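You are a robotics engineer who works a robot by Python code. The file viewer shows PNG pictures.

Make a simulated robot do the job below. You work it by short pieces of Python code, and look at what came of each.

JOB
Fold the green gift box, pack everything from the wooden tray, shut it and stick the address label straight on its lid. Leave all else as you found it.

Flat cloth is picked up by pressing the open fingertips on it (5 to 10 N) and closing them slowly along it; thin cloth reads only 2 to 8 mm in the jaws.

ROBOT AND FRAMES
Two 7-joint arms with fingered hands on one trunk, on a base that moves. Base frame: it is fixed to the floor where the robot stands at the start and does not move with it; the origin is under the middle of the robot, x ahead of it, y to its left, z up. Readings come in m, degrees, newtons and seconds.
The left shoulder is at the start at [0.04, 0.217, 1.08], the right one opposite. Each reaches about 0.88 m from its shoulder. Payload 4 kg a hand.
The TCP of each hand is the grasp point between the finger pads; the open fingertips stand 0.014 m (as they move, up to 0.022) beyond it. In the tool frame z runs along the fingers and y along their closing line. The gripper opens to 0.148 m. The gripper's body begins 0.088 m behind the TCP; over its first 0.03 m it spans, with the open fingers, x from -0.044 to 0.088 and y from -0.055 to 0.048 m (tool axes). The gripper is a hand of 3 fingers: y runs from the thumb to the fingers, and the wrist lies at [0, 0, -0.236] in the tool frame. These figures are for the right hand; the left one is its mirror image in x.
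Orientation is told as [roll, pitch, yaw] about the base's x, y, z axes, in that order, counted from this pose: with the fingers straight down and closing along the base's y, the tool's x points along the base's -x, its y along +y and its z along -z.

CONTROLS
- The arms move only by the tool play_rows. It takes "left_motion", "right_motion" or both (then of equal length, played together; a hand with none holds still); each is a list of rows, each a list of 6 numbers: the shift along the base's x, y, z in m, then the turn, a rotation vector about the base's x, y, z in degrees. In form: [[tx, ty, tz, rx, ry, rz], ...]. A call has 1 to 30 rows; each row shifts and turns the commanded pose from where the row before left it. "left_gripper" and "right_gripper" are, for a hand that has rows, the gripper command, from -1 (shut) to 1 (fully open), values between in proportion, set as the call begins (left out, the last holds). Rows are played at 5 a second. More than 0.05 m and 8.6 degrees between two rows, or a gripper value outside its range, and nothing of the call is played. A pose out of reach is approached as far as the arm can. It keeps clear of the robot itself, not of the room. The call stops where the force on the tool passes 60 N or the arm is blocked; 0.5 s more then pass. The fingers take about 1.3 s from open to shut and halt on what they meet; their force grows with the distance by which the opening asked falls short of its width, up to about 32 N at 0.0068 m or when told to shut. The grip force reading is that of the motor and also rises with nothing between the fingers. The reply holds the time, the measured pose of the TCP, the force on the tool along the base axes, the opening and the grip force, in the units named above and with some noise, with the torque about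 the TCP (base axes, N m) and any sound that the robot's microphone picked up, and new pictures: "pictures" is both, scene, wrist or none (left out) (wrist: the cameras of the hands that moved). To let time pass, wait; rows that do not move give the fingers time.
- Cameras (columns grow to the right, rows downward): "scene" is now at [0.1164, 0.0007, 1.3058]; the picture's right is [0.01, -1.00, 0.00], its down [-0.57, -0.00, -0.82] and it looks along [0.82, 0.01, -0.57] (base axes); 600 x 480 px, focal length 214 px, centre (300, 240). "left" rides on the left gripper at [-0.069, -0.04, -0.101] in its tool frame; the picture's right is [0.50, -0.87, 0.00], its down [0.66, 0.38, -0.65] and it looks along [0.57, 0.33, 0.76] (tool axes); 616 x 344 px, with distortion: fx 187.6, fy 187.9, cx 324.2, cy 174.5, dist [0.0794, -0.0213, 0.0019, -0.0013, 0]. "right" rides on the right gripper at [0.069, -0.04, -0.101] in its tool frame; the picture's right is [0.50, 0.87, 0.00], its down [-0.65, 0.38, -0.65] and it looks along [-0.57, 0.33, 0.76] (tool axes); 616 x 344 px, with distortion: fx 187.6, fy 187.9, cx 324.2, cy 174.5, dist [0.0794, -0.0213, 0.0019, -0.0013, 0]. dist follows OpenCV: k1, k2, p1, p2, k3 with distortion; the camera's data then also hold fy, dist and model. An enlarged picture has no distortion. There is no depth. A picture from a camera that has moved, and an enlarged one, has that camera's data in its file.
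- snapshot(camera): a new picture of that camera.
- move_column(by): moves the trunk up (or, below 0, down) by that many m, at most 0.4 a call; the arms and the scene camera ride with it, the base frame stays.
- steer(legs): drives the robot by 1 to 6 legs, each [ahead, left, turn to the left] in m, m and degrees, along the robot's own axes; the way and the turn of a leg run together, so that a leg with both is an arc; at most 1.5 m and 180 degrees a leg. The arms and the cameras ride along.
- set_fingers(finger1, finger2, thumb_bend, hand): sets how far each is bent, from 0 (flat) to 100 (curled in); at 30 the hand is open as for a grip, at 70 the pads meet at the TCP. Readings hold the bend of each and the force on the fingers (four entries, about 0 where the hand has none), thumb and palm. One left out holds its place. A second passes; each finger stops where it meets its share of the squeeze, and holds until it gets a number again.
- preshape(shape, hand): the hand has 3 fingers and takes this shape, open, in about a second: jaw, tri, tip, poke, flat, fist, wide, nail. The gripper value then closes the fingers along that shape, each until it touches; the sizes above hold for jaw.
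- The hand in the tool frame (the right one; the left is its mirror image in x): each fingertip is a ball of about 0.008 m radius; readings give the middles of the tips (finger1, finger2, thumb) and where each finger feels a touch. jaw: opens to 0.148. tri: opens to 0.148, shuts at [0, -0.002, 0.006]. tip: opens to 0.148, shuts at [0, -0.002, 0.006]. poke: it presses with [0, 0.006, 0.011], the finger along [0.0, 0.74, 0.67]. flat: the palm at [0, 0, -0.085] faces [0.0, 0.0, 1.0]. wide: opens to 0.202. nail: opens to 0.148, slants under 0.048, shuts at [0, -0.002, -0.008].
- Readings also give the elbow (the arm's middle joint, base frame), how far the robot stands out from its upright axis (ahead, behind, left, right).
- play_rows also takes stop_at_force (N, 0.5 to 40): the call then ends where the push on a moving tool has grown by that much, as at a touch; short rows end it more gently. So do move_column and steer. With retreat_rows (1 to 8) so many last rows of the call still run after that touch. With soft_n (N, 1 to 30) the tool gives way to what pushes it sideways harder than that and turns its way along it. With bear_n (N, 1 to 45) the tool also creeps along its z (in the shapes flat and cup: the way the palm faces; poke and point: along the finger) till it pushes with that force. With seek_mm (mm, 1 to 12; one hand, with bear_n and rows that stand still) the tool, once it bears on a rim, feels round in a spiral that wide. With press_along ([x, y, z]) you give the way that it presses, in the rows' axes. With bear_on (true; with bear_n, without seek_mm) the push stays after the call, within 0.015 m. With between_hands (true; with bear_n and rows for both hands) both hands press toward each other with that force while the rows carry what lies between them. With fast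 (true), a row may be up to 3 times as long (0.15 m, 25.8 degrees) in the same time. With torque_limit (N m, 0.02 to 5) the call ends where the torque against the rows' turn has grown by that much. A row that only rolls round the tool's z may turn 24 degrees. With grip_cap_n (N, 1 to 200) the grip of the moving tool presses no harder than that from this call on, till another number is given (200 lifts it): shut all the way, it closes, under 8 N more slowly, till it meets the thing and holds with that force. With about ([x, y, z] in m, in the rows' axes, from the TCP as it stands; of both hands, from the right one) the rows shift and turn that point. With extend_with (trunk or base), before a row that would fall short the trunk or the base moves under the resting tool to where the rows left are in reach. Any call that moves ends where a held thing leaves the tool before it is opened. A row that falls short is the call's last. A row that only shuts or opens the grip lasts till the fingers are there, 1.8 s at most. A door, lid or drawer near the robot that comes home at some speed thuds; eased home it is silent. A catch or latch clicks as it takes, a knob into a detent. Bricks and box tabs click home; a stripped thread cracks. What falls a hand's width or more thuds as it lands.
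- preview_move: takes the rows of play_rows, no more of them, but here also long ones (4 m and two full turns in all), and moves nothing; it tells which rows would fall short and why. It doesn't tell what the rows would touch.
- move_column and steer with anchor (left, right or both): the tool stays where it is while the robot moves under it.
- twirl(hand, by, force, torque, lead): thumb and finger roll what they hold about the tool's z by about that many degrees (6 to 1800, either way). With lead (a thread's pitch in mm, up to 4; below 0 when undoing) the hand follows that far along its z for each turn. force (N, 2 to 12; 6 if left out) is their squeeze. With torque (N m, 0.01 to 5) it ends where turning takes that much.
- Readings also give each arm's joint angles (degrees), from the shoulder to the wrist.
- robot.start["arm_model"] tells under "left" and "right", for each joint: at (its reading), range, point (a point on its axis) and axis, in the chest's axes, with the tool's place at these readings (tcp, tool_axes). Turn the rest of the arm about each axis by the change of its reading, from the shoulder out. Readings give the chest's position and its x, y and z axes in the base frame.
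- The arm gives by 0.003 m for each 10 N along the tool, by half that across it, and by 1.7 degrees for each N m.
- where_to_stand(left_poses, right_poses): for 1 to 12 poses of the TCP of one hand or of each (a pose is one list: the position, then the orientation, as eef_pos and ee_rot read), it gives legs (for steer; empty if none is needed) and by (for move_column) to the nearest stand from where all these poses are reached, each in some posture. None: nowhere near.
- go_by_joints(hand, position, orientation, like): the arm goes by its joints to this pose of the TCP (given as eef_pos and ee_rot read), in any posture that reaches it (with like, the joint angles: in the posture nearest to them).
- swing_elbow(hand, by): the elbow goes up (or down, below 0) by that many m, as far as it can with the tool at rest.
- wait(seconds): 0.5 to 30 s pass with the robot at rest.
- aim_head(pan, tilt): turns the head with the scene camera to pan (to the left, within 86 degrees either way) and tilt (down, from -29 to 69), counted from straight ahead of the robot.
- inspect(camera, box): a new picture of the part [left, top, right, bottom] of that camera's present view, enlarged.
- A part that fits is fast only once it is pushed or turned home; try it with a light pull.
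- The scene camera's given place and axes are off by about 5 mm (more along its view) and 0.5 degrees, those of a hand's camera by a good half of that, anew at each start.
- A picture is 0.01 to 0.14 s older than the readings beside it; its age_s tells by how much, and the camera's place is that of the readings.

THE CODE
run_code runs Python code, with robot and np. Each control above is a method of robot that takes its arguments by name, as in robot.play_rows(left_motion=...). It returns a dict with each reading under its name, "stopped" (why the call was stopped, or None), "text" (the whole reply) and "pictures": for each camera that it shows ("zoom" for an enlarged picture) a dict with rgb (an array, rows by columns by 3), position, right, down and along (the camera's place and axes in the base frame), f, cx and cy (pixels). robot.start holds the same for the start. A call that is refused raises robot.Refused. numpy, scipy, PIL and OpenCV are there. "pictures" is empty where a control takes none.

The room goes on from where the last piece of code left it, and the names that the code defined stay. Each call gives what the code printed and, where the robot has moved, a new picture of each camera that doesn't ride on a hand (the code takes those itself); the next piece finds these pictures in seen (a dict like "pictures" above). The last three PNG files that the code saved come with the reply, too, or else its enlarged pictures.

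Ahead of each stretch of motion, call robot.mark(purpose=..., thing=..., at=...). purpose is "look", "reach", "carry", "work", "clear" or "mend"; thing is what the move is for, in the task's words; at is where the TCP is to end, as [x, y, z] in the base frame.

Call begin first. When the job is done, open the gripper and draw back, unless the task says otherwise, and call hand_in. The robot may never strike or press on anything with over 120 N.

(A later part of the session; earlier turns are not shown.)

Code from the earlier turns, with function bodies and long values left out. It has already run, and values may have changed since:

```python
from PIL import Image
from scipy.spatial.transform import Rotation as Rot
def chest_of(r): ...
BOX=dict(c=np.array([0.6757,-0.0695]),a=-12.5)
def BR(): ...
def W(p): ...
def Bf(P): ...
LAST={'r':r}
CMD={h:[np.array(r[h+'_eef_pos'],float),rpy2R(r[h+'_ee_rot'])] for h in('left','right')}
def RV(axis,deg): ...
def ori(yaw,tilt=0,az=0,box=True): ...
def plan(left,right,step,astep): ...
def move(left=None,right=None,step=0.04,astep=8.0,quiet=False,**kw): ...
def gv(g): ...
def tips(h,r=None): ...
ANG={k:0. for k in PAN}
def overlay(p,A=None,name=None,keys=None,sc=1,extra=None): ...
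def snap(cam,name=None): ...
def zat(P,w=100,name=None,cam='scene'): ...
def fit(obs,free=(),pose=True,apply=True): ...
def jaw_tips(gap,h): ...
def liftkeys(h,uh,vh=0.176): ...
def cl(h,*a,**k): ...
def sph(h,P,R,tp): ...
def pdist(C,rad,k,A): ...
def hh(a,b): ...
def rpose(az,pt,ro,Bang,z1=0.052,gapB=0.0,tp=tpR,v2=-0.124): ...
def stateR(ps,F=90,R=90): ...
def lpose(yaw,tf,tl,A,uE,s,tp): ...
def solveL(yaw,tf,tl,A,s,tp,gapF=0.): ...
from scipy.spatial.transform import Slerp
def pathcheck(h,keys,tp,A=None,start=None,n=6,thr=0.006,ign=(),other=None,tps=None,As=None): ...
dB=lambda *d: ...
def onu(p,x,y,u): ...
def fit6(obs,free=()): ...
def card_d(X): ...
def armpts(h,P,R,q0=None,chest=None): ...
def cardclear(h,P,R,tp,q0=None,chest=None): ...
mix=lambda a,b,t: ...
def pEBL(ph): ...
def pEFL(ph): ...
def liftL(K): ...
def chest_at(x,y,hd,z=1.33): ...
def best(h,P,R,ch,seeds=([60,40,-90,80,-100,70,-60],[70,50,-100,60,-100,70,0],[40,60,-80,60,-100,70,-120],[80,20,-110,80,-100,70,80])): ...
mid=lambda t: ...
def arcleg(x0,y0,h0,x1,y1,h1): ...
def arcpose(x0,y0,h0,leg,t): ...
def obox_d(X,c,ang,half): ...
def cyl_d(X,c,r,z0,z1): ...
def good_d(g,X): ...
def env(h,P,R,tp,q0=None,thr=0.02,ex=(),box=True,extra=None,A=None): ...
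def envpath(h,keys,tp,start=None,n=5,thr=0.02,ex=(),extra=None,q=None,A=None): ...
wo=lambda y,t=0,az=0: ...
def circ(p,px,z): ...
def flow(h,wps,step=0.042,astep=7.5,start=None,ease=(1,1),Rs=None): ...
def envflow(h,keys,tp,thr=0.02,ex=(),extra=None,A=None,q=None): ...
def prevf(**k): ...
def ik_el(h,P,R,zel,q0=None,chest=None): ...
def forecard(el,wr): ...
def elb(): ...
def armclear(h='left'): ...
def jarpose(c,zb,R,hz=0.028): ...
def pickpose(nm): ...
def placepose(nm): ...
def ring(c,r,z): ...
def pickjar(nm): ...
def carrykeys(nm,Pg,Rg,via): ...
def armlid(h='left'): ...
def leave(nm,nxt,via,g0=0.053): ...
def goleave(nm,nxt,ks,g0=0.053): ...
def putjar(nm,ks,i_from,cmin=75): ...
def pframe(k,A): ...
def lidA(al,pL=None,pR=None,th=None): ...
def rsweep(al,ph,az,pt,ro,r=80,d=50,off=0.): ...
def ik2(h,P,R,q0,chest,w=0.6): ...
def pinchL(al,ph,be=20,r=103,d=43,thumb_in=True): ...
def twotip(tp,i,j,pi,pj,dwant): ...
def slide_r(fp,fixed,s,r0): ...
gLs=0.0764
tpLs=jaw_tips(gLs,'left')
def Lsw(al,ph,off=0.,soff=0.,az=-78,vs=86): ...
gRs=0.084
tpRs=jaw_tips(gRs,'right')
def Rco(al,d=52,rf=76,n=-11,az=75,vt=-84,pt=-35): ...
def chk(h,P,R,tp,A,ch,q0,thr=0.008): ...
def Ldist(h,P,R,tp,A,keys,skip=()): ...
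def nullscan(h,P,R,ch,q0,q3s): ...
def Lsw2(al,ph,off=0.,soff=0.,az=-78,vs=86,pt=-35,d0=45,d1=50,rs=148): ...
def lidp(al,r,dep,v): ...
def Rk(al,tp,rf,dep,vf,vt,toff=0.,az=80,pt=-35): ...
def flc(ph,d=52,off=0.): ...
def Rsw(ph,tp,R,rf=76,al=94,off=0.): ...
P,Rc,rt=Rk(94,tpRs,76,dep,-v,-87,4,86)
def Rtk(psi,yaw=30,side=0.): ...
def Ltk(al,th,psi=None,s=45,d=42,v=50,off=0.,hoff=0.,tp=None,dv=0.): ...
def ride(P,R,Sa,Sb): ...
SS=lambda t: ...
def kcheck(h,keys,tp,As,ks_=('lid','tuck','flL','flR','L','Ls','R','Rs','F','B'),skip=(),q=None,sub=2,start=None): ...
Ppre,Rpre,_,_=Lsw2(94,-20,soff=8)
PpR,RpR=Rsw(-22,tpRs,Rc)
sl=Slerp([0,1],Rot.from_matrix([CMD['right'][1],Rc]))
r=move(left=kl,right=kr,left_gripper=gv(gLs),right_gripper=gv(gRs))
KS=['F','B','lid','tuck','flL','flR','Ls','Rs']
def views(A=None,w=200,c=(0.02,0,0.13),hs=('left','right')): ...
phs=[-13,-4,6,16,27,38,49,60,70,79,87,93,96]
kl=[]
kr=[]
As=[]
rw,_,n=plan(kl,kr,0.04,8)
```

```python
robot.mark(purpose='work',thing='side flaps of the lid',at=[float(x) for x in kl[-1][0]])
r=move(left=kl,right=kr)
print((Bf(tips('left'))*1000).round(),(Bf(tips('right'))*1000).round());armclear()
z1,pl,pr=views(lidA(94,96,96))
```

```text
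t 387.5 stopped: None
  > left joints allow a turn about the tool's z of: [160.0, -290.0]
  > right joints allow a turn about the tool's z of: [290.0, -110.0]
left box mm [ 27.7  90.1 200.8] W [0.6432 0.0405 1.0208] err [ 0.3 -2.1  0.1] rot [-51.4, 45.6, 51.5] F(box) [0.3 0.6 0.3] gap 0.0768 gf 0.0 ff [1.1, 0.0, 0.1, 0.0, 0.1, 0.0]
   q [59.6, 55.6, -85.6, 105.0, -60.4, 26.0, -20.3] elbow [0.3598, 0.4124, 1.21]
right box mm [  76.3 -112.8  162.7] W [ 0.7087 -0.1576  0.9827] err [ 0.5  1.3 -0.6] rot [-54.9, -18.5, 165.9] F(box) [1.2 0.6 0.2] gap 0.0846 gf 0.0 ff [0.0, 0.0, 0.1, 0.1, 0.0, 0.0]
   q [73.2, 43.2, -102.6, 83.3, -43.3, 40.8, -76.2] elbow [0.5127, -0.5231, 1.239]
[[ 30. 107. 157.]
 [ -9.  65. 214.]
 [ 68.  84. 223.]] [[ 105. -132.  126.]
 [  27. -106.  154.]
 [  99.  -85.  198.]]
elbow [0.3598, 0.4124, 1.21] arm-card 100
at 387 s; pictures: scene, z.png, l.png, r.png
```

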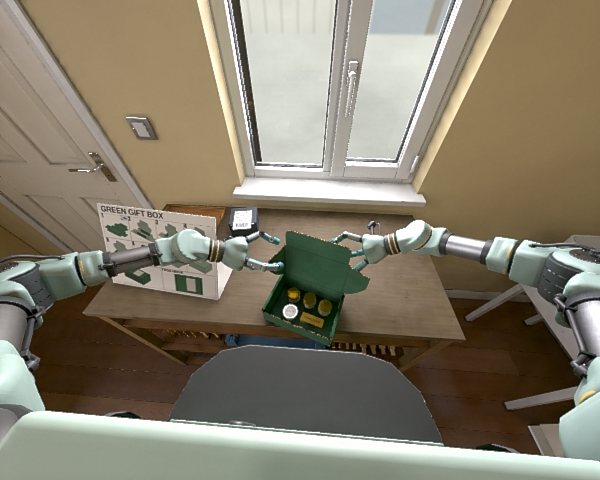

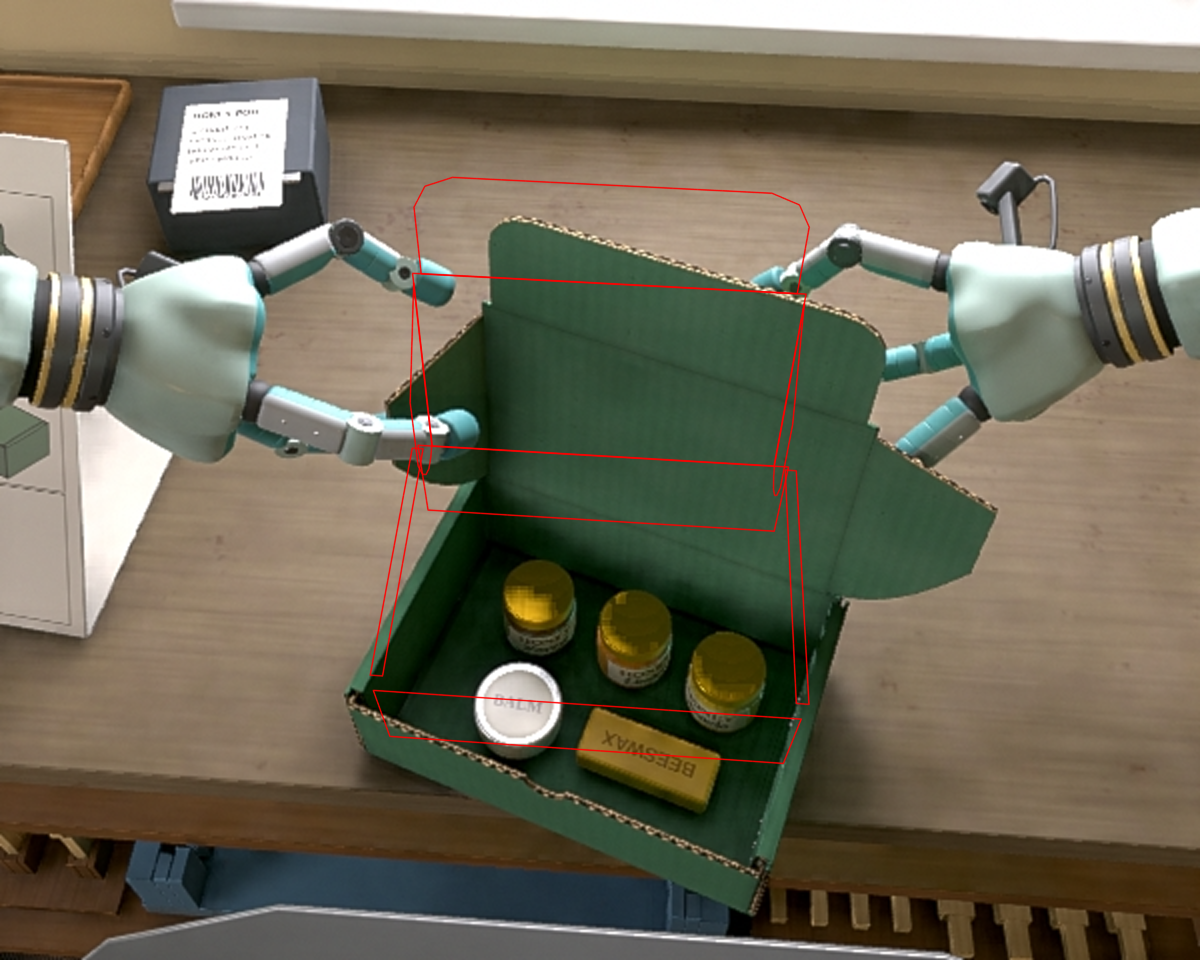

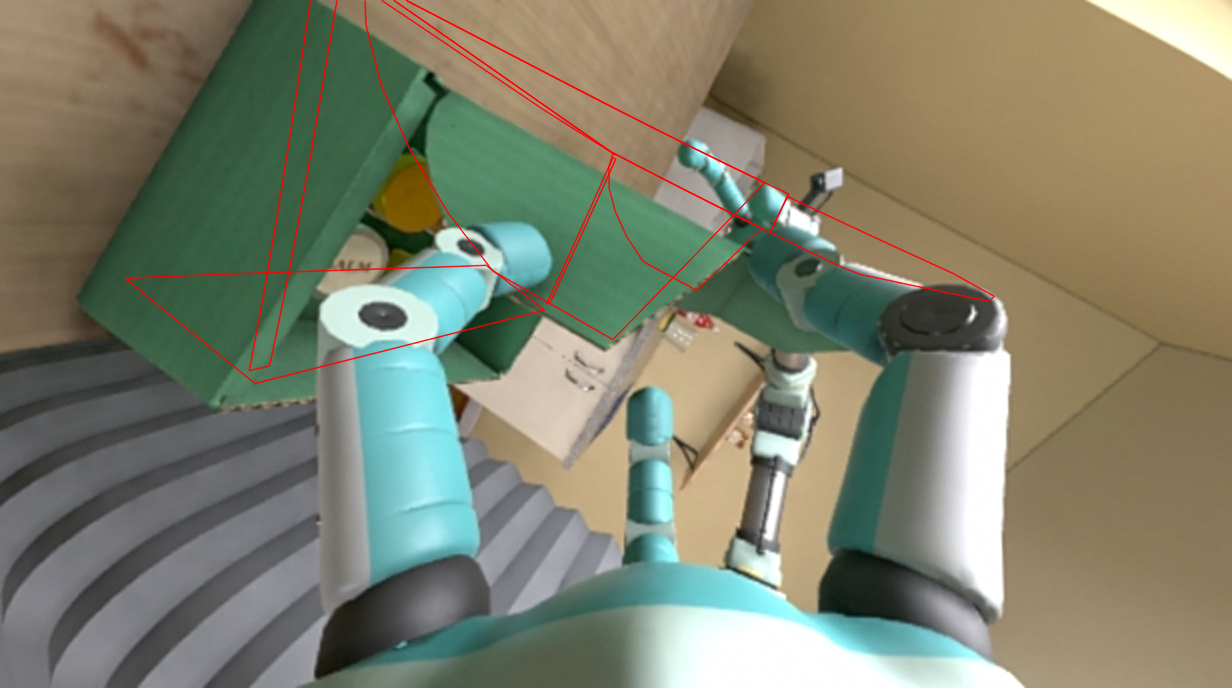

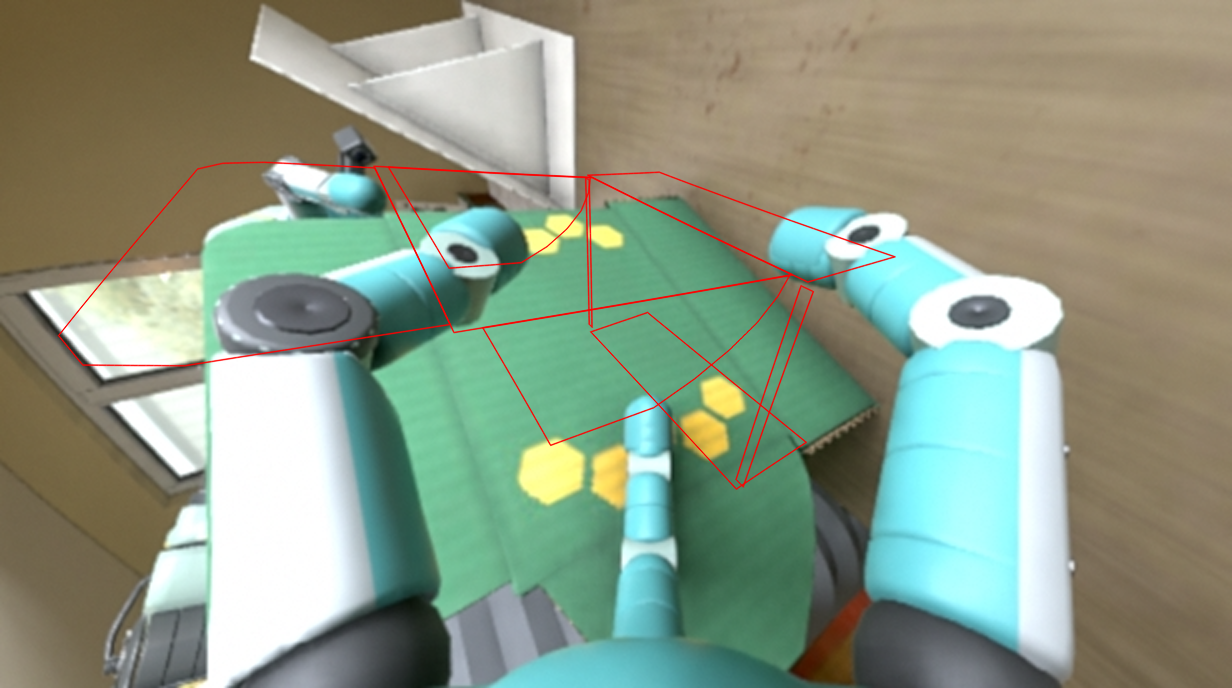

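```python
BOX_old=dict(c=BOX['c'].copy(),a=BOX['a']);ANG['flL']=60
obs=[(z1,'F',(-147,110.5),(353,694),2),(z1,'F',(-147,-110.5),(759,874),2),(z1,'lid',(290,102),(484,304),2),(z1,'lid',(290,-102),(879,429),2),
(z1,'flR',(261.5,-166),(997,510),2),(z1,'flR',(210,-166),(973,573),2),(z1,'flL',(261.5,166),(387,402),2),(z1,'lid',(146.5,-102),(833,596),2),(z1,'tuck',(356.5,77),(516,218),2),
(pl,'flL',(261.5,166),(606,348),2),(pl,'F',(-147,110.5),(222,409),2),(pr,'lid',(290,-102),(514,594),2),(pr,'B',(74,-110.5),(870,406),2)]
fit(obs,free=('lid','flL','flR','tuck'))
overlay(z1,None,'z.png',KS,sc=2);overlay(pl,None,'l.png',KS,sc=2);overlay(pr,None,'r.png',KS,sc=2)
print((Bf(tips('left'))*1000).round(),(Bf(tips('right'))*1000).round())
for c in ((-76,113),(-76,-113),(76,113),(76,-113),(0,0)):
    X=W([c[0]/1e3,c[1]/1e3,0]);print(c,X.round(3),'from edge',round(X[0]-(0.5136-0.0841*X[1]),3))
```

```text
pose [ 0.5782 -0.0635] -13.91 {'lid': -3.8, 'flL': 65.1, 'flR': 0.5, 'tuck': 3.9} res mm [3.5 0.1 1.1 0.5 1.2 0.5 0.5 3.  6.  2.4 2.7 3.6 2.8]
[[ 35. 133. 157.]
 [ 11.  81. 214.]
 [ 78. 124. 223.]] [[183. -69. 126.]
 [100. -69. 154.]
 [162. -26. 198.]]
(-76, 113) [0.532 0.064 0.82 ] from edge 0.023
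(-76, -113) [ 0.477 -0.155  0.82 ] from edge -0.049
(76, 113) [0.679 0.028 0.82 ] from edge 0.168
(76, -113) [ 0.625 -0.192  0.82 ] from edge 0.095
(0, 0) [ 0.578 -0.064  0.82 ] from edge 0.059
at 387 s; pictures: z.png, l.png, r.png
```

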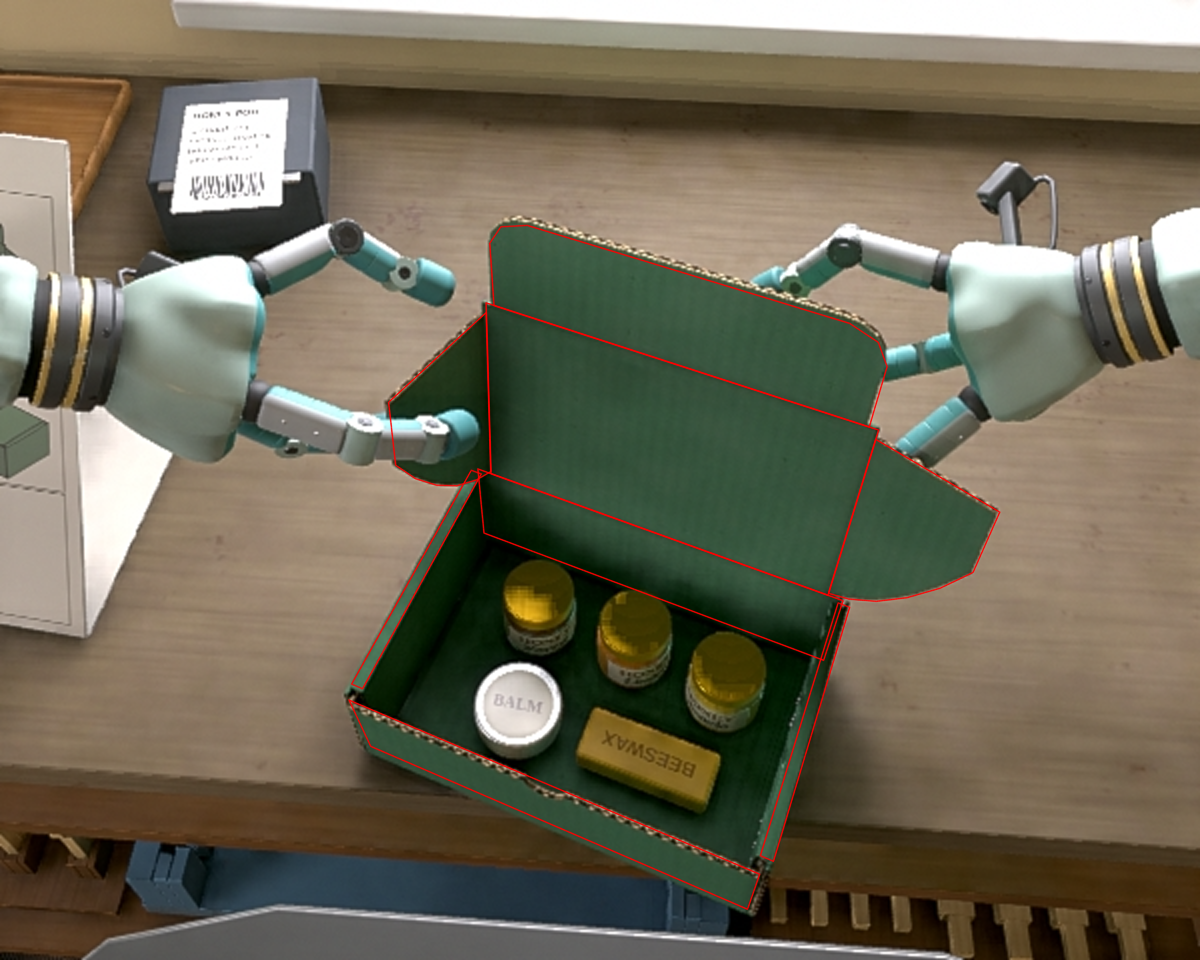

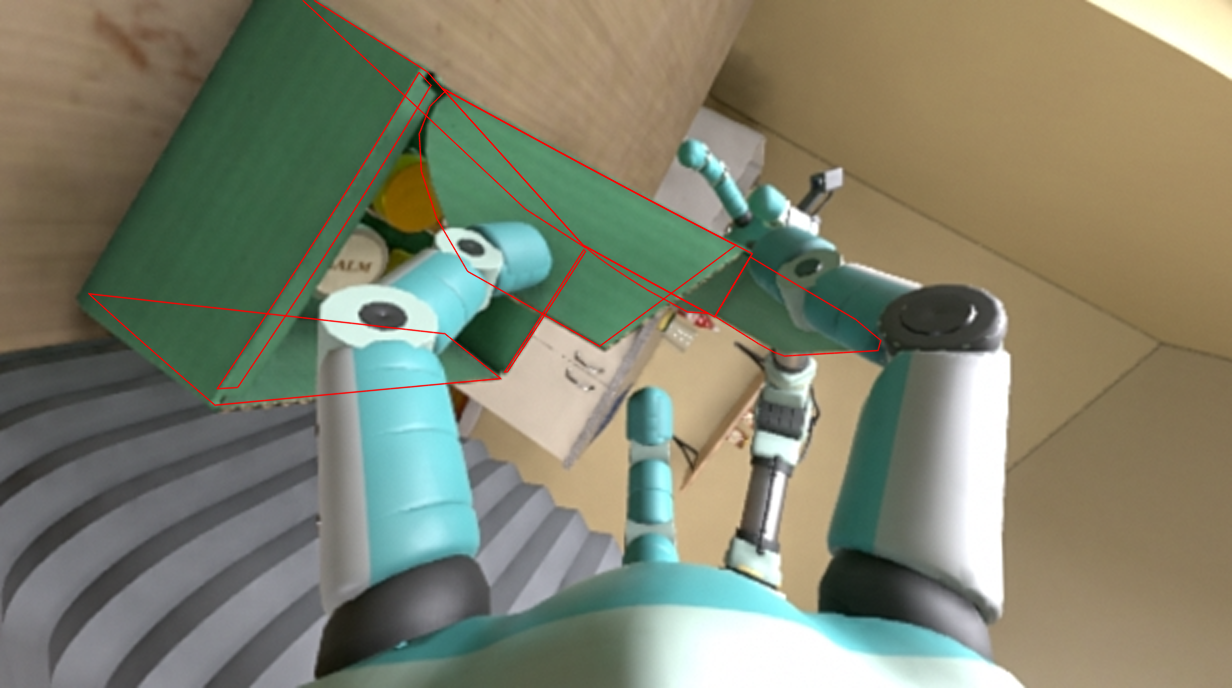

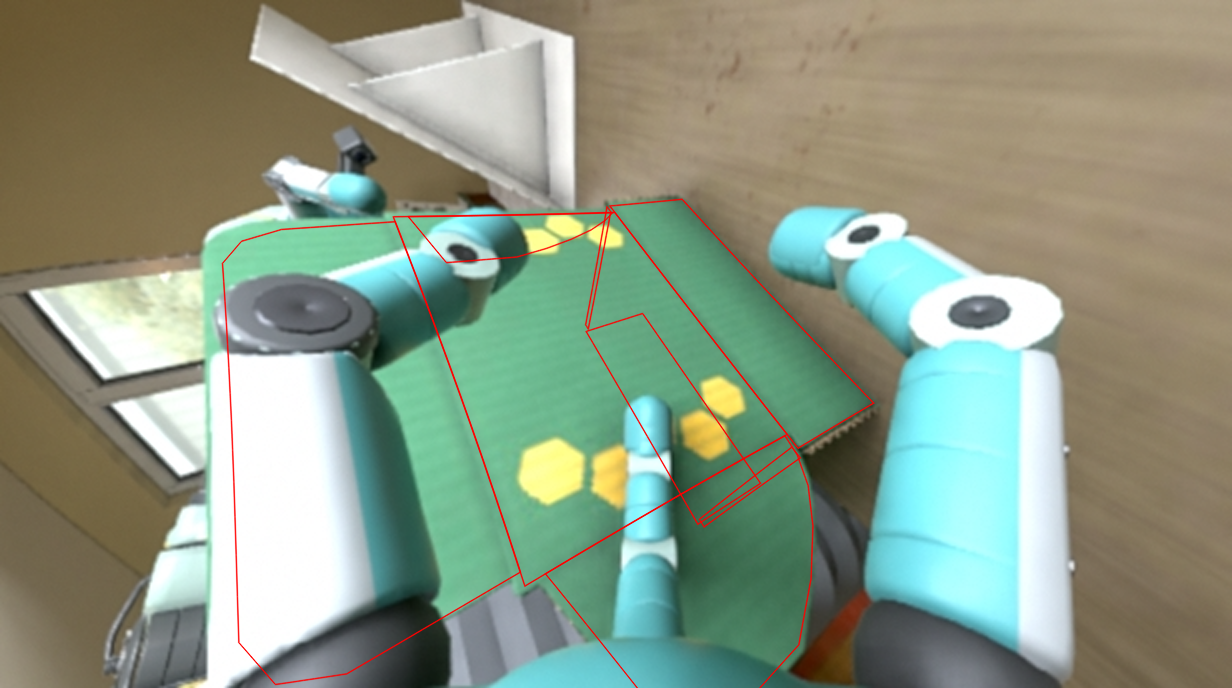

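```python
BOX_now=dict(c=BOX['c'].copy(),a=BOX['a']);BOX_new=dict(c=np.array([0.655,-0.11]),a=4.8)
def setbox(b): BOX['c']=np.array(b['c'],float).copy();BOX['a']=b['a']
r=LAST['r'];print([l for l in r['text'].split('\n') if 'bend' in l])
Rg=RV(BR()@[0,-1,0],12)@ori(180,12,90);print('z',(Rg[:,2]@BR()).round(2))
tpG=jaw_tips(0.009*4/3+0.0053,'right');print(tpG)
def grip_on(R,tp,u,v,z): return W([u,v,z])-R@((tp[0]+tp[1])/4+tp[2]/2)
Pg=grip_on(Rg,tpG,-0.025,-0.109,0.056);tpO=jaw_tips(0.05,'right')
chk('right',Pg,Rg,tpG,{},chest_of(r),r['right_joint angles']);chk('right',Pg,Rg,tpO,{},chest_of(r),r['right_joint angles'],thr=0.02)
P0,R0_=CMD['right'];sl=Slerp([0,1],Rot.from_matrix([R0_,Rg]));SS=lambda t:sl(t).as_matrix()
kr=flow('right',[(W([0.158,-0.125,0.225]),SS(0.15)),(W([0.085,-0.185,0.262]),SS(0.5)),(W([-0.01,-0.15,0.19]),SS(0.9)),(Pg-Rg[:,2]*0.055,Rg)])
kcheck('right',kr,tpRs,{});prevf(right=kr+[(Pg,Rg)])
setbox(BOX_new);Pp,Rp,_,_=Lsw2(94,8,soff=8);PhL=Pp-Rp[:,2]*0.10+[0,0,0.03];print('hover new',Bf(PhL)*1000);setbox(BOX_now)
P0,R0_=CMD['left'];sl=Slerp([0,1],Rot.from_matrix([R0_,Rp]));SS=lambda t:sl(t).as_matrix()
kl=flow('left',[(P0+BR()@[0.008,0.03,0.03],SS(0.35)),(P0+BR()@[0.012,0.035,0.075],SS(0.75)),(PhL,Rp)],step=0.02)
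kcheck('left',kl,tpLs,{'flL':30});prevf(left=kl)
```

```text
['left_bend: [49.0, 50.0, 49.0]', 'right_bend: [47.0, 47.0, 47.0]']
z [ 0.2   0.21 -0.96]
[[ 0.0144  0.0083  0.006 ]
 [-0.0144  0.0083  0.006 ]
 [ 0.     -0.0166  0.006 ]]
[[-10, -121, 56], [-39, -121, 50], [-26, -97, 59]] az 46 pt -73 {'f12-eFR': 8, 'f13-eFR': 1, 'f1tip-eFR': 0, 'f22-eFR': 4, 'f23-eFR': 1, 'f2tip-eFR': 0, 'th2-eFR': 2, 'th3-eFR': 2, 'thtip-eFR': 5, 'f12-R': 0, 'f13-R': -3, 'f1tip-R': -4, 'f22-R': 0, 'f23-R': -3, 'f2tip-R': -4, 'th2-R': 5, 'th3-R': 6, 'f12-Rs': 1, 'f13-Rs': 2, 'f22-Rs': 2, 'f23-Rs': 5, 'th2-Rs': -2, 'th3-Rs': 0, 'f13-Ri': 6, 'f1tip-Ri': 4, 'f23-Ri': 6, 'f2tip-Ri': 5, 'th2-Ri': -3, 'th3-Ri': -2, 'thtip-Ri': 0}  q [84, 23, -134, 126, -164, 70, 34] 3
[[4, -129, 58], [-52, -129, 46], [-26, -81, 62]] az 46 pt -73 {'f12-eFR': 18, 'f13-eFR': 13, 'f1tip-eFR': 12, 'f22-eFR': 12, 'f23-eFR': 9, 'f2tip-eFR': 8, 'th2-eFR': 18, 'th3-eFR': 18, 'f13-eBR': 11, 'f1tip-eBR': 8, 'f12-R': 8, 'f13-R': 5, 'f1tip-R': 4, 'f22-R': 8, 'f23-R': 6, 'f2tip-R': 4, 'f12-Rs': 10, 'f13-Rs': 9, 'f1tip-Rs': 14, 'f22-Rs': 11, 'f23-Rs': 14, 'th2-Rs': 14, 'th3-Rs': 16, 'f12-Ri': 16, 'f13-Ri': 14, 'f1tip-Ri': 12, 'f22-Ri': 16, 'f23-Ri': 14, 'f2tip-Ri': 13, 'th2-Ri': 13, 'th3-Ri': 14, 'thtip-Ri': 16}  q [84, 23, -134, 126, -164, 70, 34] 3
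0 [152, -76, 178] 1.9 f21 flR card  [76, 45, -104, 85, -45, 42, -75] 0
1 [156, -100, 201] 15.2 f2tip flR card  [81, 49, -107, 89, -48, 43, -71] 0
2 [158, -125, 225] 19.7 f2tip flR card  [87, 52, -110, 92, -52, 44, -68] 0
3 [141, -150, 244] 30.5 f2tip flR card  [97, 55, -118, 102, -62, 42, -56] 0
4 [106, -176, 259] 38.4 thtip tuck card  [105, 60, -122, 114, -79, 43, -40] 0
5 [74, -186, 260] 38.2 thtip tuck card  [107, 61, -122, 125, -98, 48, -23] 0
6 [40, -178, 242] 42.6 f1tip flR card  [104, 58, -121, 133, -118, 54, -5] 0
7 [8, -162, 214] 29.1 f1tip flR card  [99, 50, -120, 140, -137, 64, 10] 0
8 [-14, -148, 184] 41.2 f1tip flR card  [94, 40, -121, 142, -150, 74, 19] 0
9 [-28, -136, 150] 47.5 cam tuck card  [90, 33, -125, 140, -159, 78, 25] 0
10 [-35, -129, 126] 38.0 f2tip R card  [88, 29, -128, 138, -163, 79, 29] 0
11 [-37, -126, 114] 28.5 f2tip R card  [89, 25, -132, 136, -164, 77, 34] 1
right hand would fall short: row 7, 8 (row 7: joint 5 at its end (1 is at the shoulder); short by 0.053 m and 0.0 degrees; another posture of the arm reaches the last pose; with extend_with the robot looks for a place from which the rows are in reach)
hover new [ 30.0894 184.0451 301.5941]
0 [39, 126, 205] 8.2 f1tip flL card 44 [61, 56, -85, 103, -61, 29, -23] 0
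1 [42, 138, 215] -2.1 f1tip flL card 38 [64, 56, -86, 103, -64, 33, -26] 0
2 [45, 147, 227] 5.2 f1tip flL card 38 [69, 56, -88, 103, -69, 37, -28] 0
3 [46, 150, 241] 15.6 f1tip flL card 52 [73, 56, -90, 104, -74, 40, -28] 0
4 [48, 152, 257] 33.1 f1tip flL card 77 [78, 56, -92, 105, -79, 43, -29] 0
5 [49, 153, 273] 40.0 thtip tuck card 89 [83, 56, -93, 107, -84, 46, -30] 0
6 [52, 155, 288] 46.2 thtip tuck card 92 [87, 55, -95, 108, -88, 49, -31] 0
7 [54, 157, 297] 51.2 thtip tuck card 96 [89, 54, -96, 108, -90, 51, -33] 0
8 [55, 157, 302] 53.8 thtip tuck card 98 [90, 54, -96, 109, -92, 52, -34] 0
every row is in reach
at 387 s; pictures: scene
```

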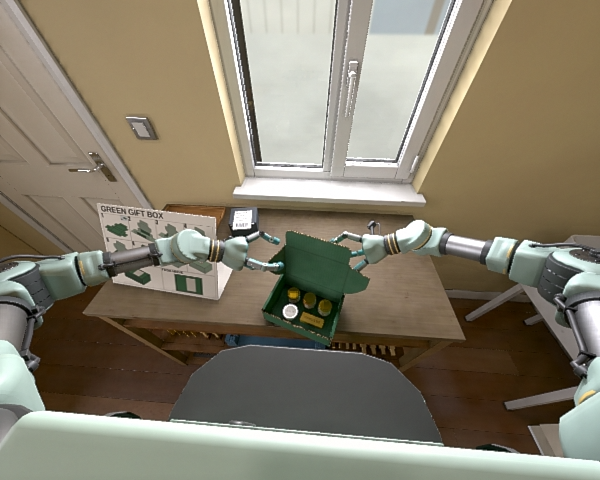

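```python
robot.mark(purpose='mend',thing='gift box that slid',at=[float(x) for x in PhL])
r=move(left=kl);armclear()
z1,pl,pr=views(c=(0.02,0,0.13))
```

```text
t 389.8 stopped: None
  > left joints allow a turn about the tool's z of: [130.0, -200.0]
left box mm [ 55.  156.3 300.9] W [0.6692 0.075  1.1209] err [-0.4 -0.9 -0.7] rot [-41.8, 0.6, 25.9] F(box) [-0.5 -0.  -0.2] gap 0.0764 gf 0.0 ff [0.0, 0.0, 0.1, 0.1, 0.0, 0.1]
   q [90.5, 54.1, -96.4, 109.3, -91.8, 51.4, -33.3] elbow [0.3997, 0.4086, 1.3297]
elbow [0.3997, 0.4086, 1.3297] arm-card 190
at 390 s; pictures: scene, z.png, l.png, r.png
```

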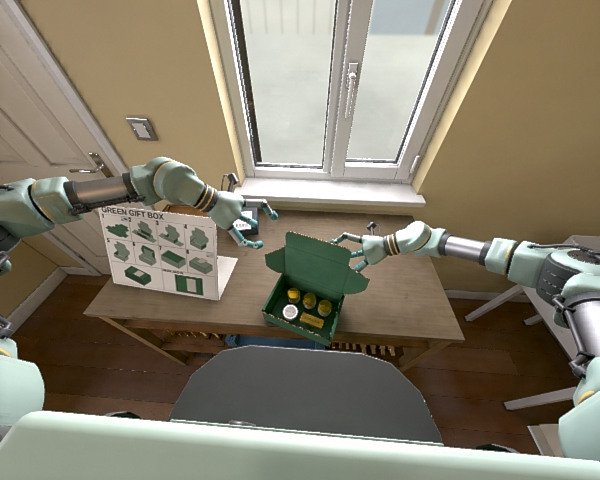

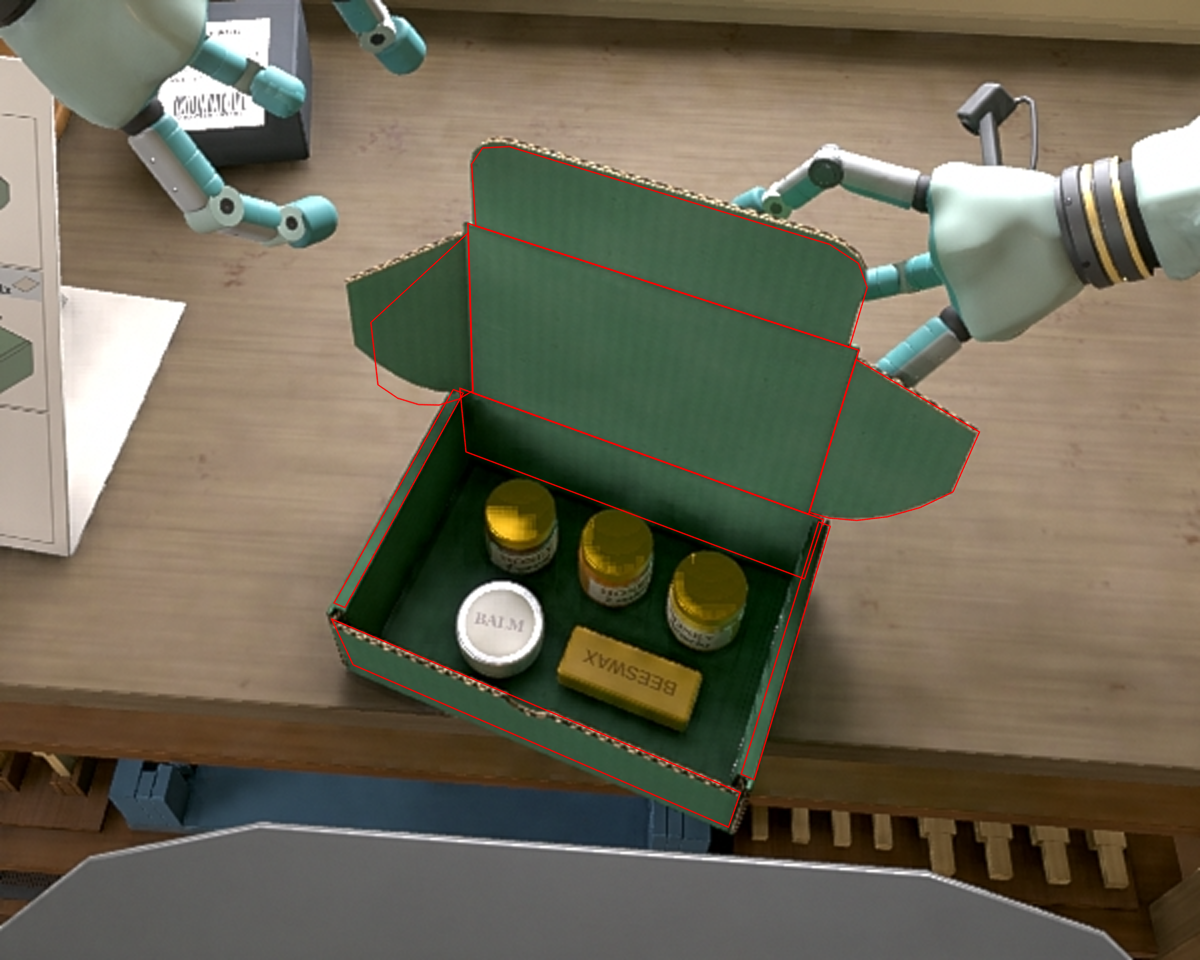

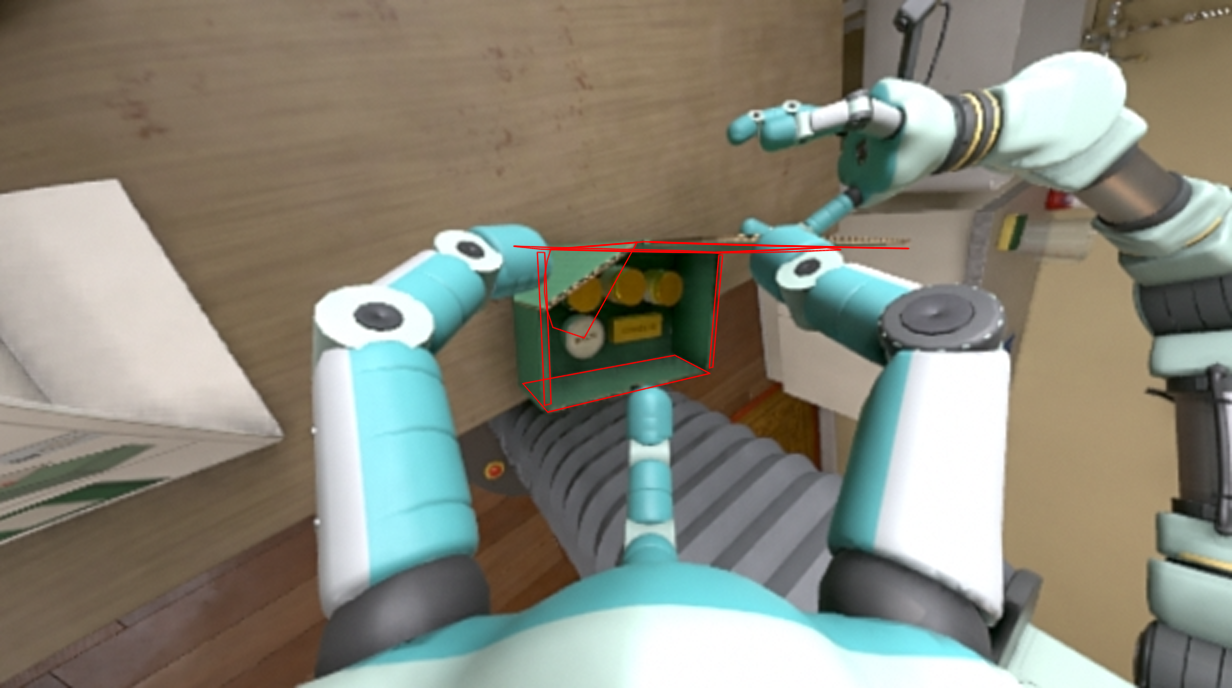

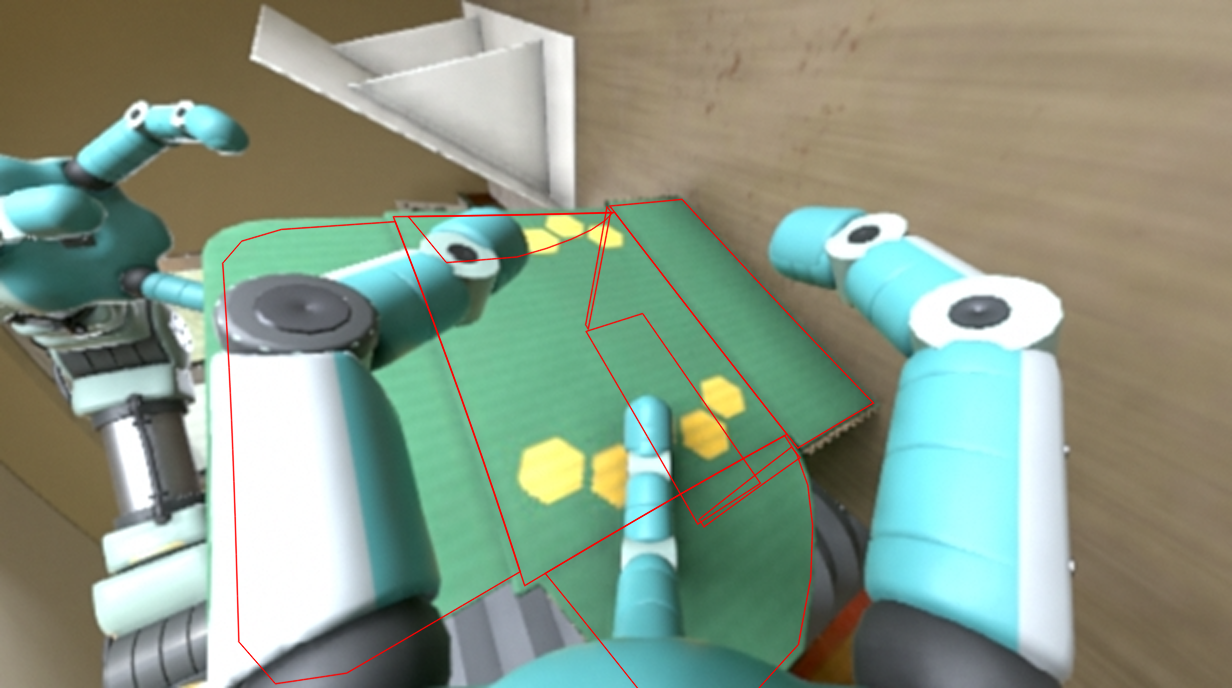

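```python
obs=[(z1,'F',(-147,110.5),(336,618),2),(z1,'F',(-147,-110.5),(741,793),2),(z1,'lid',(290,102),(467,225),2),(z1,'lid',(290,-102),(859,349),2),
(z1,'flR',(261.5,-166),(978,432),2),(z1,'flL',(261.5,166),(348,284),2),(z1,'flL',(210,166),(356,347),2),(z1,'tuck',(356.5,77),(497,142),2),
(pl,'flL',(261.5,166),(531,309),2),(pl,'F',(-147,110.5),(549,412),2),(pr,'lid',(290,-102),(516,592),2),(pr,'B',(74,-110.5),(870,406),2)]
fit(obs,free=('lid','flL','flR','tuck'))
```

```text
pose [ 0.578  -0.0636] -13.58 {'lid': -3.2, 'flL': 34.5, 'flR': 0.5, 'tuck': 2.7} res mm [2.6 0.6 1.2 1.4 0.1 2.6 2.9 5.3 5.6 1.1 2.8 3.1]
at 390 s; pictures: none, as the robot has not moved
```

```python
G=dict(globals())
print([k for k,v in G.items() if isinstance(v,dict) and 'rgb' in v])
for k,v in G.items():
    if isinstance(v,dict) and any(x in v for x in('eFL','eFR','eBL','eBR','F','B','L','R')) and k not in('PAN','G'):
        try: print(k,{a:round(float(b),1) for a,b in v.items()})
        except Exception as e: pass
import os;print(sorted(os.listdir('.')))
```

```text
['zR0', 'zR1', 'zS1', 'L0', 'z1', 'z2', 'z', 'zc', 'zt', 'zb', 'zc1', 'zR2', 'zc0', 'p', 'S2', 'zb2', 'zp', 'Lp', 'zL1', 'zr', 'zs', 'zl', 'cl1', 'cl2', 'cr1', 'zr2', 'zs2', 'e1_', 'e2_', 'pl', 'pr', 'zs1', 'zc2', 'zl2', 'za', 'z3', 'zd', 'pL1', 'gA', 'dA', 'gB', 'dB2', 'pL2', 'pT', 't1', 't2', 't3', 't4', 't5', 't6', 't7', 't8', 't9', 't10', 't11', 't12', 'tz', 'zl0', 'ZB0', 'zc3']
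ANG {'base': 0.0, 'F': 85.6, 'B': 89.9, 'lid': -3.2, 'tuck': 2.7, 'eFL': 90.0, 'eBL': 90.0, 'flL': 34.5, 'L': 90.0, 'Ls': 90.0, 'Li': 90.0, 'eFR': 90.0, 'eBR': 90.0, 'flR': 0.5, 'R': 89.0, 'Rs': 90.0, 'Ri': 90.0}
A90 {'B': 90.0, 'F': 90.0, 'R': 90.0, 'Rs': 45.0, 'Ri': 45.0, 'eFR': 90.0, 'eBR': 90.0}
A1 {'base': 0.0, 'F': 90.0, 'B': 90.0, 'lid': -7.0, 'tuck': 3.0, 'eFL': 3.0, 'eBL': 3.0, 'flL': 1.0, 'L': 0.0, 'Ls': 0.0, 'Li': 0.0, 'eFR': 90.0, 'eBR': 90.0, 'flR': 1.0, 'R': 90.0, 'Rs': 90.0, 'Ri': 90.0}
['.link', '.mark', '.new', '.shown', 'a.png', 'b.png', 'c.png', 'card.png', 'card2.png', 'l.png', 'lab.png', 'now.json', 'pics', 'printed.txt', 'r.png', 's.png', 'z.png']
at 390 s; pictures: none, as the robot has not moved
```

```python
names=['z2','zt','zb','zc1','zR2','zc0','S2','zb2','zp','Lp','zL1','zr','zs','zl','cl1','cl2','cr1','zr2','zs2','e1_','e2_','zs1','zl2','za','z3','zd','zR0','zR1','zS1','L0']
from PIL import ImageDraw
sheet=Image.new('RGB',(6*260,5*208))
for i,n in enumerate(names):
    im=Image.fromarray(np.asarray(globals()[n]['rgb']).astype('uint8'));im.thumbnail((260,208));ImageDraw.Draw(im).text((3,3),n,fill=(255,0,0));sheet.paste(im,((i%6)*260,(i//6)*208))
sheet.save('a.png')
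```

```text
at 390 s; pictures: a.png
```

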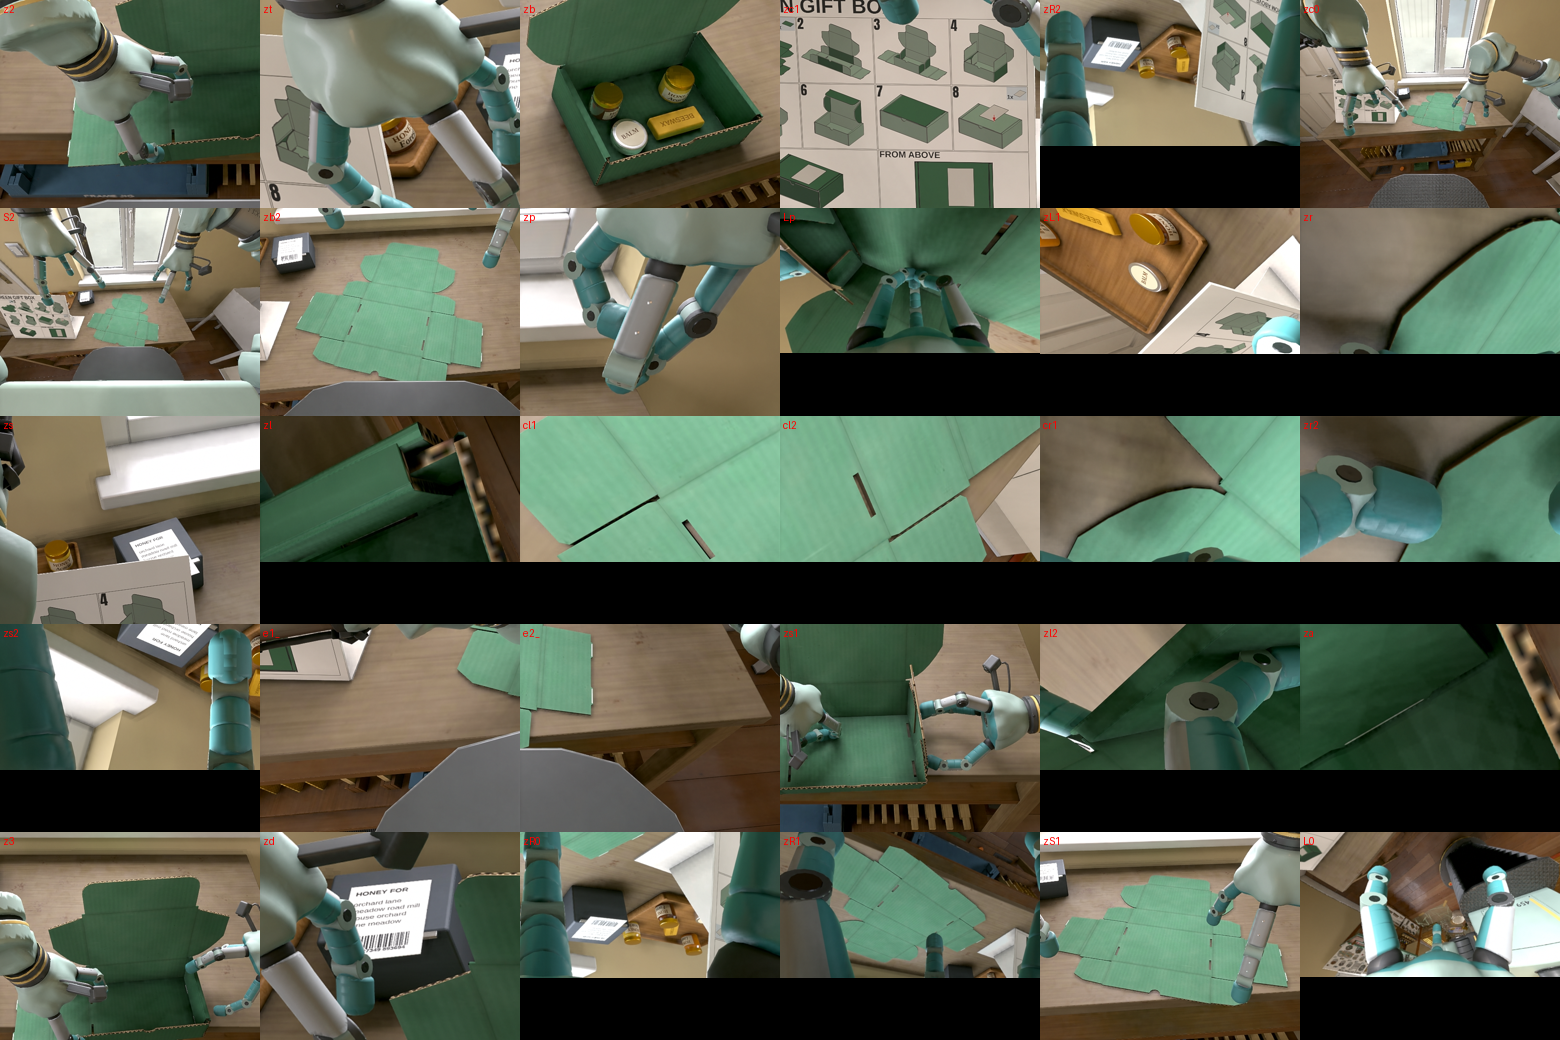

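```python
BOX_now=dict(c=BOX['c'].copy(),a=BOX['a']);r=LAST['r'];ch=chest_of(r)
tpG=jaw_tips(0.0195,'right')
for fw,tl in ((0,20),(-8,20),(-8,28),(0,30)):
    setbox(BOX_now)
    Rg=RV(BR()@[0,-1,0],fw)@ori(180,tl,90);Pg=grip_on(Rg,tpG,-0.022,-0.1103,0.060)
    print(fw,tl,Ldist('right',Pg,Rg,tpG,{},['R','Rs','Ri'],('f1tip','f2tip','thtip','f13','f23','th3')),Ldist('right',Pg,Rg,tpO,{},['flR','lid','tuck']),Ldist('right',Pg,Rg,tpG,{'tuck':90},['tuck']))
    q,e,_=ik2('right',Pg,Rg,[88,35,-125,126,-130,70,10],ch);print('   now',q.round(),round(e))
    P0,R0_=CMD['right'];sl=Slerp([0,1],Rot.from_matrix([R0_,Rg]));SS=lambda t:sl(t).as_matrix()
    kr=flow('right',[(W([0.158,-0.125,0.225]),SS(0.15)),(W([0.09,-0.19,0.255]),SS(0.5)),(W([0.0,-0.165,0.18]),SS(0.9)),(Pg-Rg[:,2]*0.055,Rg)])
    prevf(right=kr+[(Pg,Rg)])
    setbox(BOX_new);Rg2=RV(BR()@[0,-1,0],fw)@ori(180,tl,90);Pg2=grip_on(Rg2,tpG,-0.022,-0.1103,0.060);q,e,_=ik2('right',Pg2,Rg2,q,ch);print('   new',q.round(),round(e))
setbox(BOX_now)
```

```text
0 20 (np.float64(-0.8), np.str_('th2'), 'Rs') (np.float64(8.2), np.str_('cam'), 'flR') (np.float64(22.3), np.str_('cam'), 'tuck')
   now [  74.   38. -118.  122. -149.   57.   13.] 0
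every row is in reach
   new [  74.   42. -108.   95. -107.   55.  -53.] 0
-8 20 (np.float64(-1.1), np.str_('th2'), 'Rs') (np.float64(-8.6), np.str_('cam'), 'flR') (np.float64(32.3), np.str_('cam'), 'tuck')
   now [  76.   38. -119.  117. -130.   48.    5.] 0
every row is in reach
   new [  74.   38. -108.   87.  -96.   61.  -64.] 0
-8 28 (np.float64(-1.2), np.str_('th2'), 'Rs') (np.float64(-8.6), np.str_('cam'), 'flR') (np.float64(41.1), np.str_('cam'), 'tuck')
   now [  73.   43. -118.  117. -132.   39.    6.] 0
every row is in reach
   new [  69.   42. -101.   85.  -90.   60.  -73.] 0
0 30 (np.float64(-0.9), np.str_('th2'), 'Rs') (np.float64(7.9), np.str_('cam'), 'flR') (np.float64(35.8), np.str_('cam'), 'tuck')
   now [  60.   47. -104.  122. -151.   51.    3.] 0
every row is in reach
   new [  60.   46.  -89.   92. -103.   58.  -69.] 0
at 390 s; pictures: scene
```

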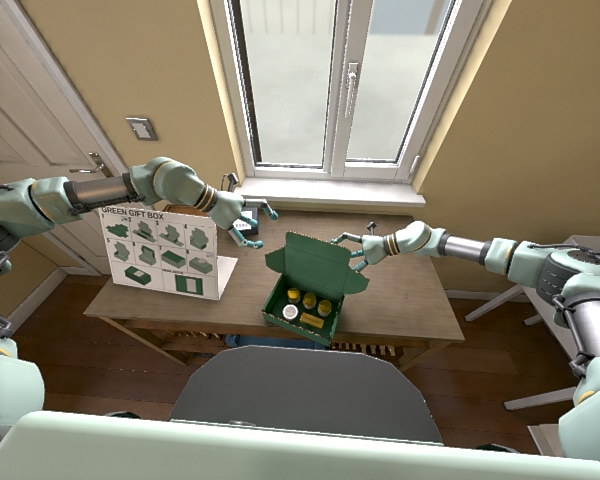

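```python
tpW=jaw_tips(0.046,'right')
def Gpose(off=0.,z=0.057,u=-0.034,fw=2,tl=16):
    R=RV(BR()@[0,-1,0],fw)@ori(180,tl,90);return W([u,-0.1155-0.0083-off,z])-R@((tpW[0]+tpW[1])/2),R
Pg,Rg=Gpose(0.0015);Pg1=Gpose(0.008,0.066)[0];Pg2=Gpose(0.016,0.105)[0]
P0,R0_=CMD['right'];sl=Slerp([0,1],Rot.from_matrix([R0_,Rg]));SS=lambda t:sl(t).as_matrix()
kr=flow('right',[(W([0.16,-0.118,0.228]),SS(0.15)),(W([0.085,-0.19,0.258]),SS(0.5)),(W([-0.025,-0.165,0.185]),SS(0.9)),(Pg2,Rg)])
kcheck('right',kr,tpW,{});kcheck('right',[(Pg1,Rg),(Pg,Rg)],tpW,{},ks_=('R','Rs','Ri','F','flR'));print(Ldist('right',Pg,Rg,tpW,{},['flR','lid']));prevf(right=kr+[(Pg,Rg)])
print([Ldist('right',k[0],k[1],tpRs,{},['flR','lid','tuck'])[0] for k in kr[:5]])
```

```text
0 [152, -75, 180] 14.5 f21 flR card  [76, 45, -104, 85, -45, 42, -75] 0
1 [156, -96, 207] 30.9 f21 flR card  [81, 48, -107, 88, -47, 44, -71] 0
2 [160, -120, 230] 40.9 f2tip flR card  [87, 51, -110, 91, -51, 46, -69] 0
3 [142, -151, 245] 42.4 f2tip flR card  [95, 55, -116, 99, -58, 46, -61] 0
4 [106, -181, 256] 51.8 thtip tuck card  [102, 60, -121, 110, -71, 46, -49] 0
5 [71, -192, 256] 54.9 f1tip flR card  [105, 62, -122, 120, -85, 47, -35] 0
6 [30, -190, 240] 47.0 f1tip flR card  [103, 61, -121, 130, -104, 49, -18] 0
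7 [-8, -179, 213] 58.8 f1tip flR card  [98, 57, -120, 137, -123, 55, 0] 0
8 [-25, -164, 184] 61.8 cam tuck card  [93, 49, -120, 139, -137, 62, 10] 0
9 [-30, -146, 151] 38.7 cam tuck card  [87, 43, -120, 136, -144, 65, 14] 0
10 [-33, -133, 127] 31.9 cam tuck card  [84, 39, -120, 133, -148, 66, 17] 0
11 [-34, -127, 115] 28.0 f2tip Rs card  [83, 37, -121, 132, -149, 66, 18] 0
0 [-34, -119, 76] 6.3 f1tip R card  [71, 37, -112, 126, -153, 71, 10] 0
1 [-34, -112, 67] -0.0 f1tip R card  [75, 34, -119, 125, -153, 65, 16] 0
(np.float64(25.1), np.str_('cam'), 'lid')
every row is in reach
[np.float64(2.5), np.float64(15.9), np.float64(24.6), np.float64(34.0), np.float64(42.8)]
at 390 s; pictures: scene
```

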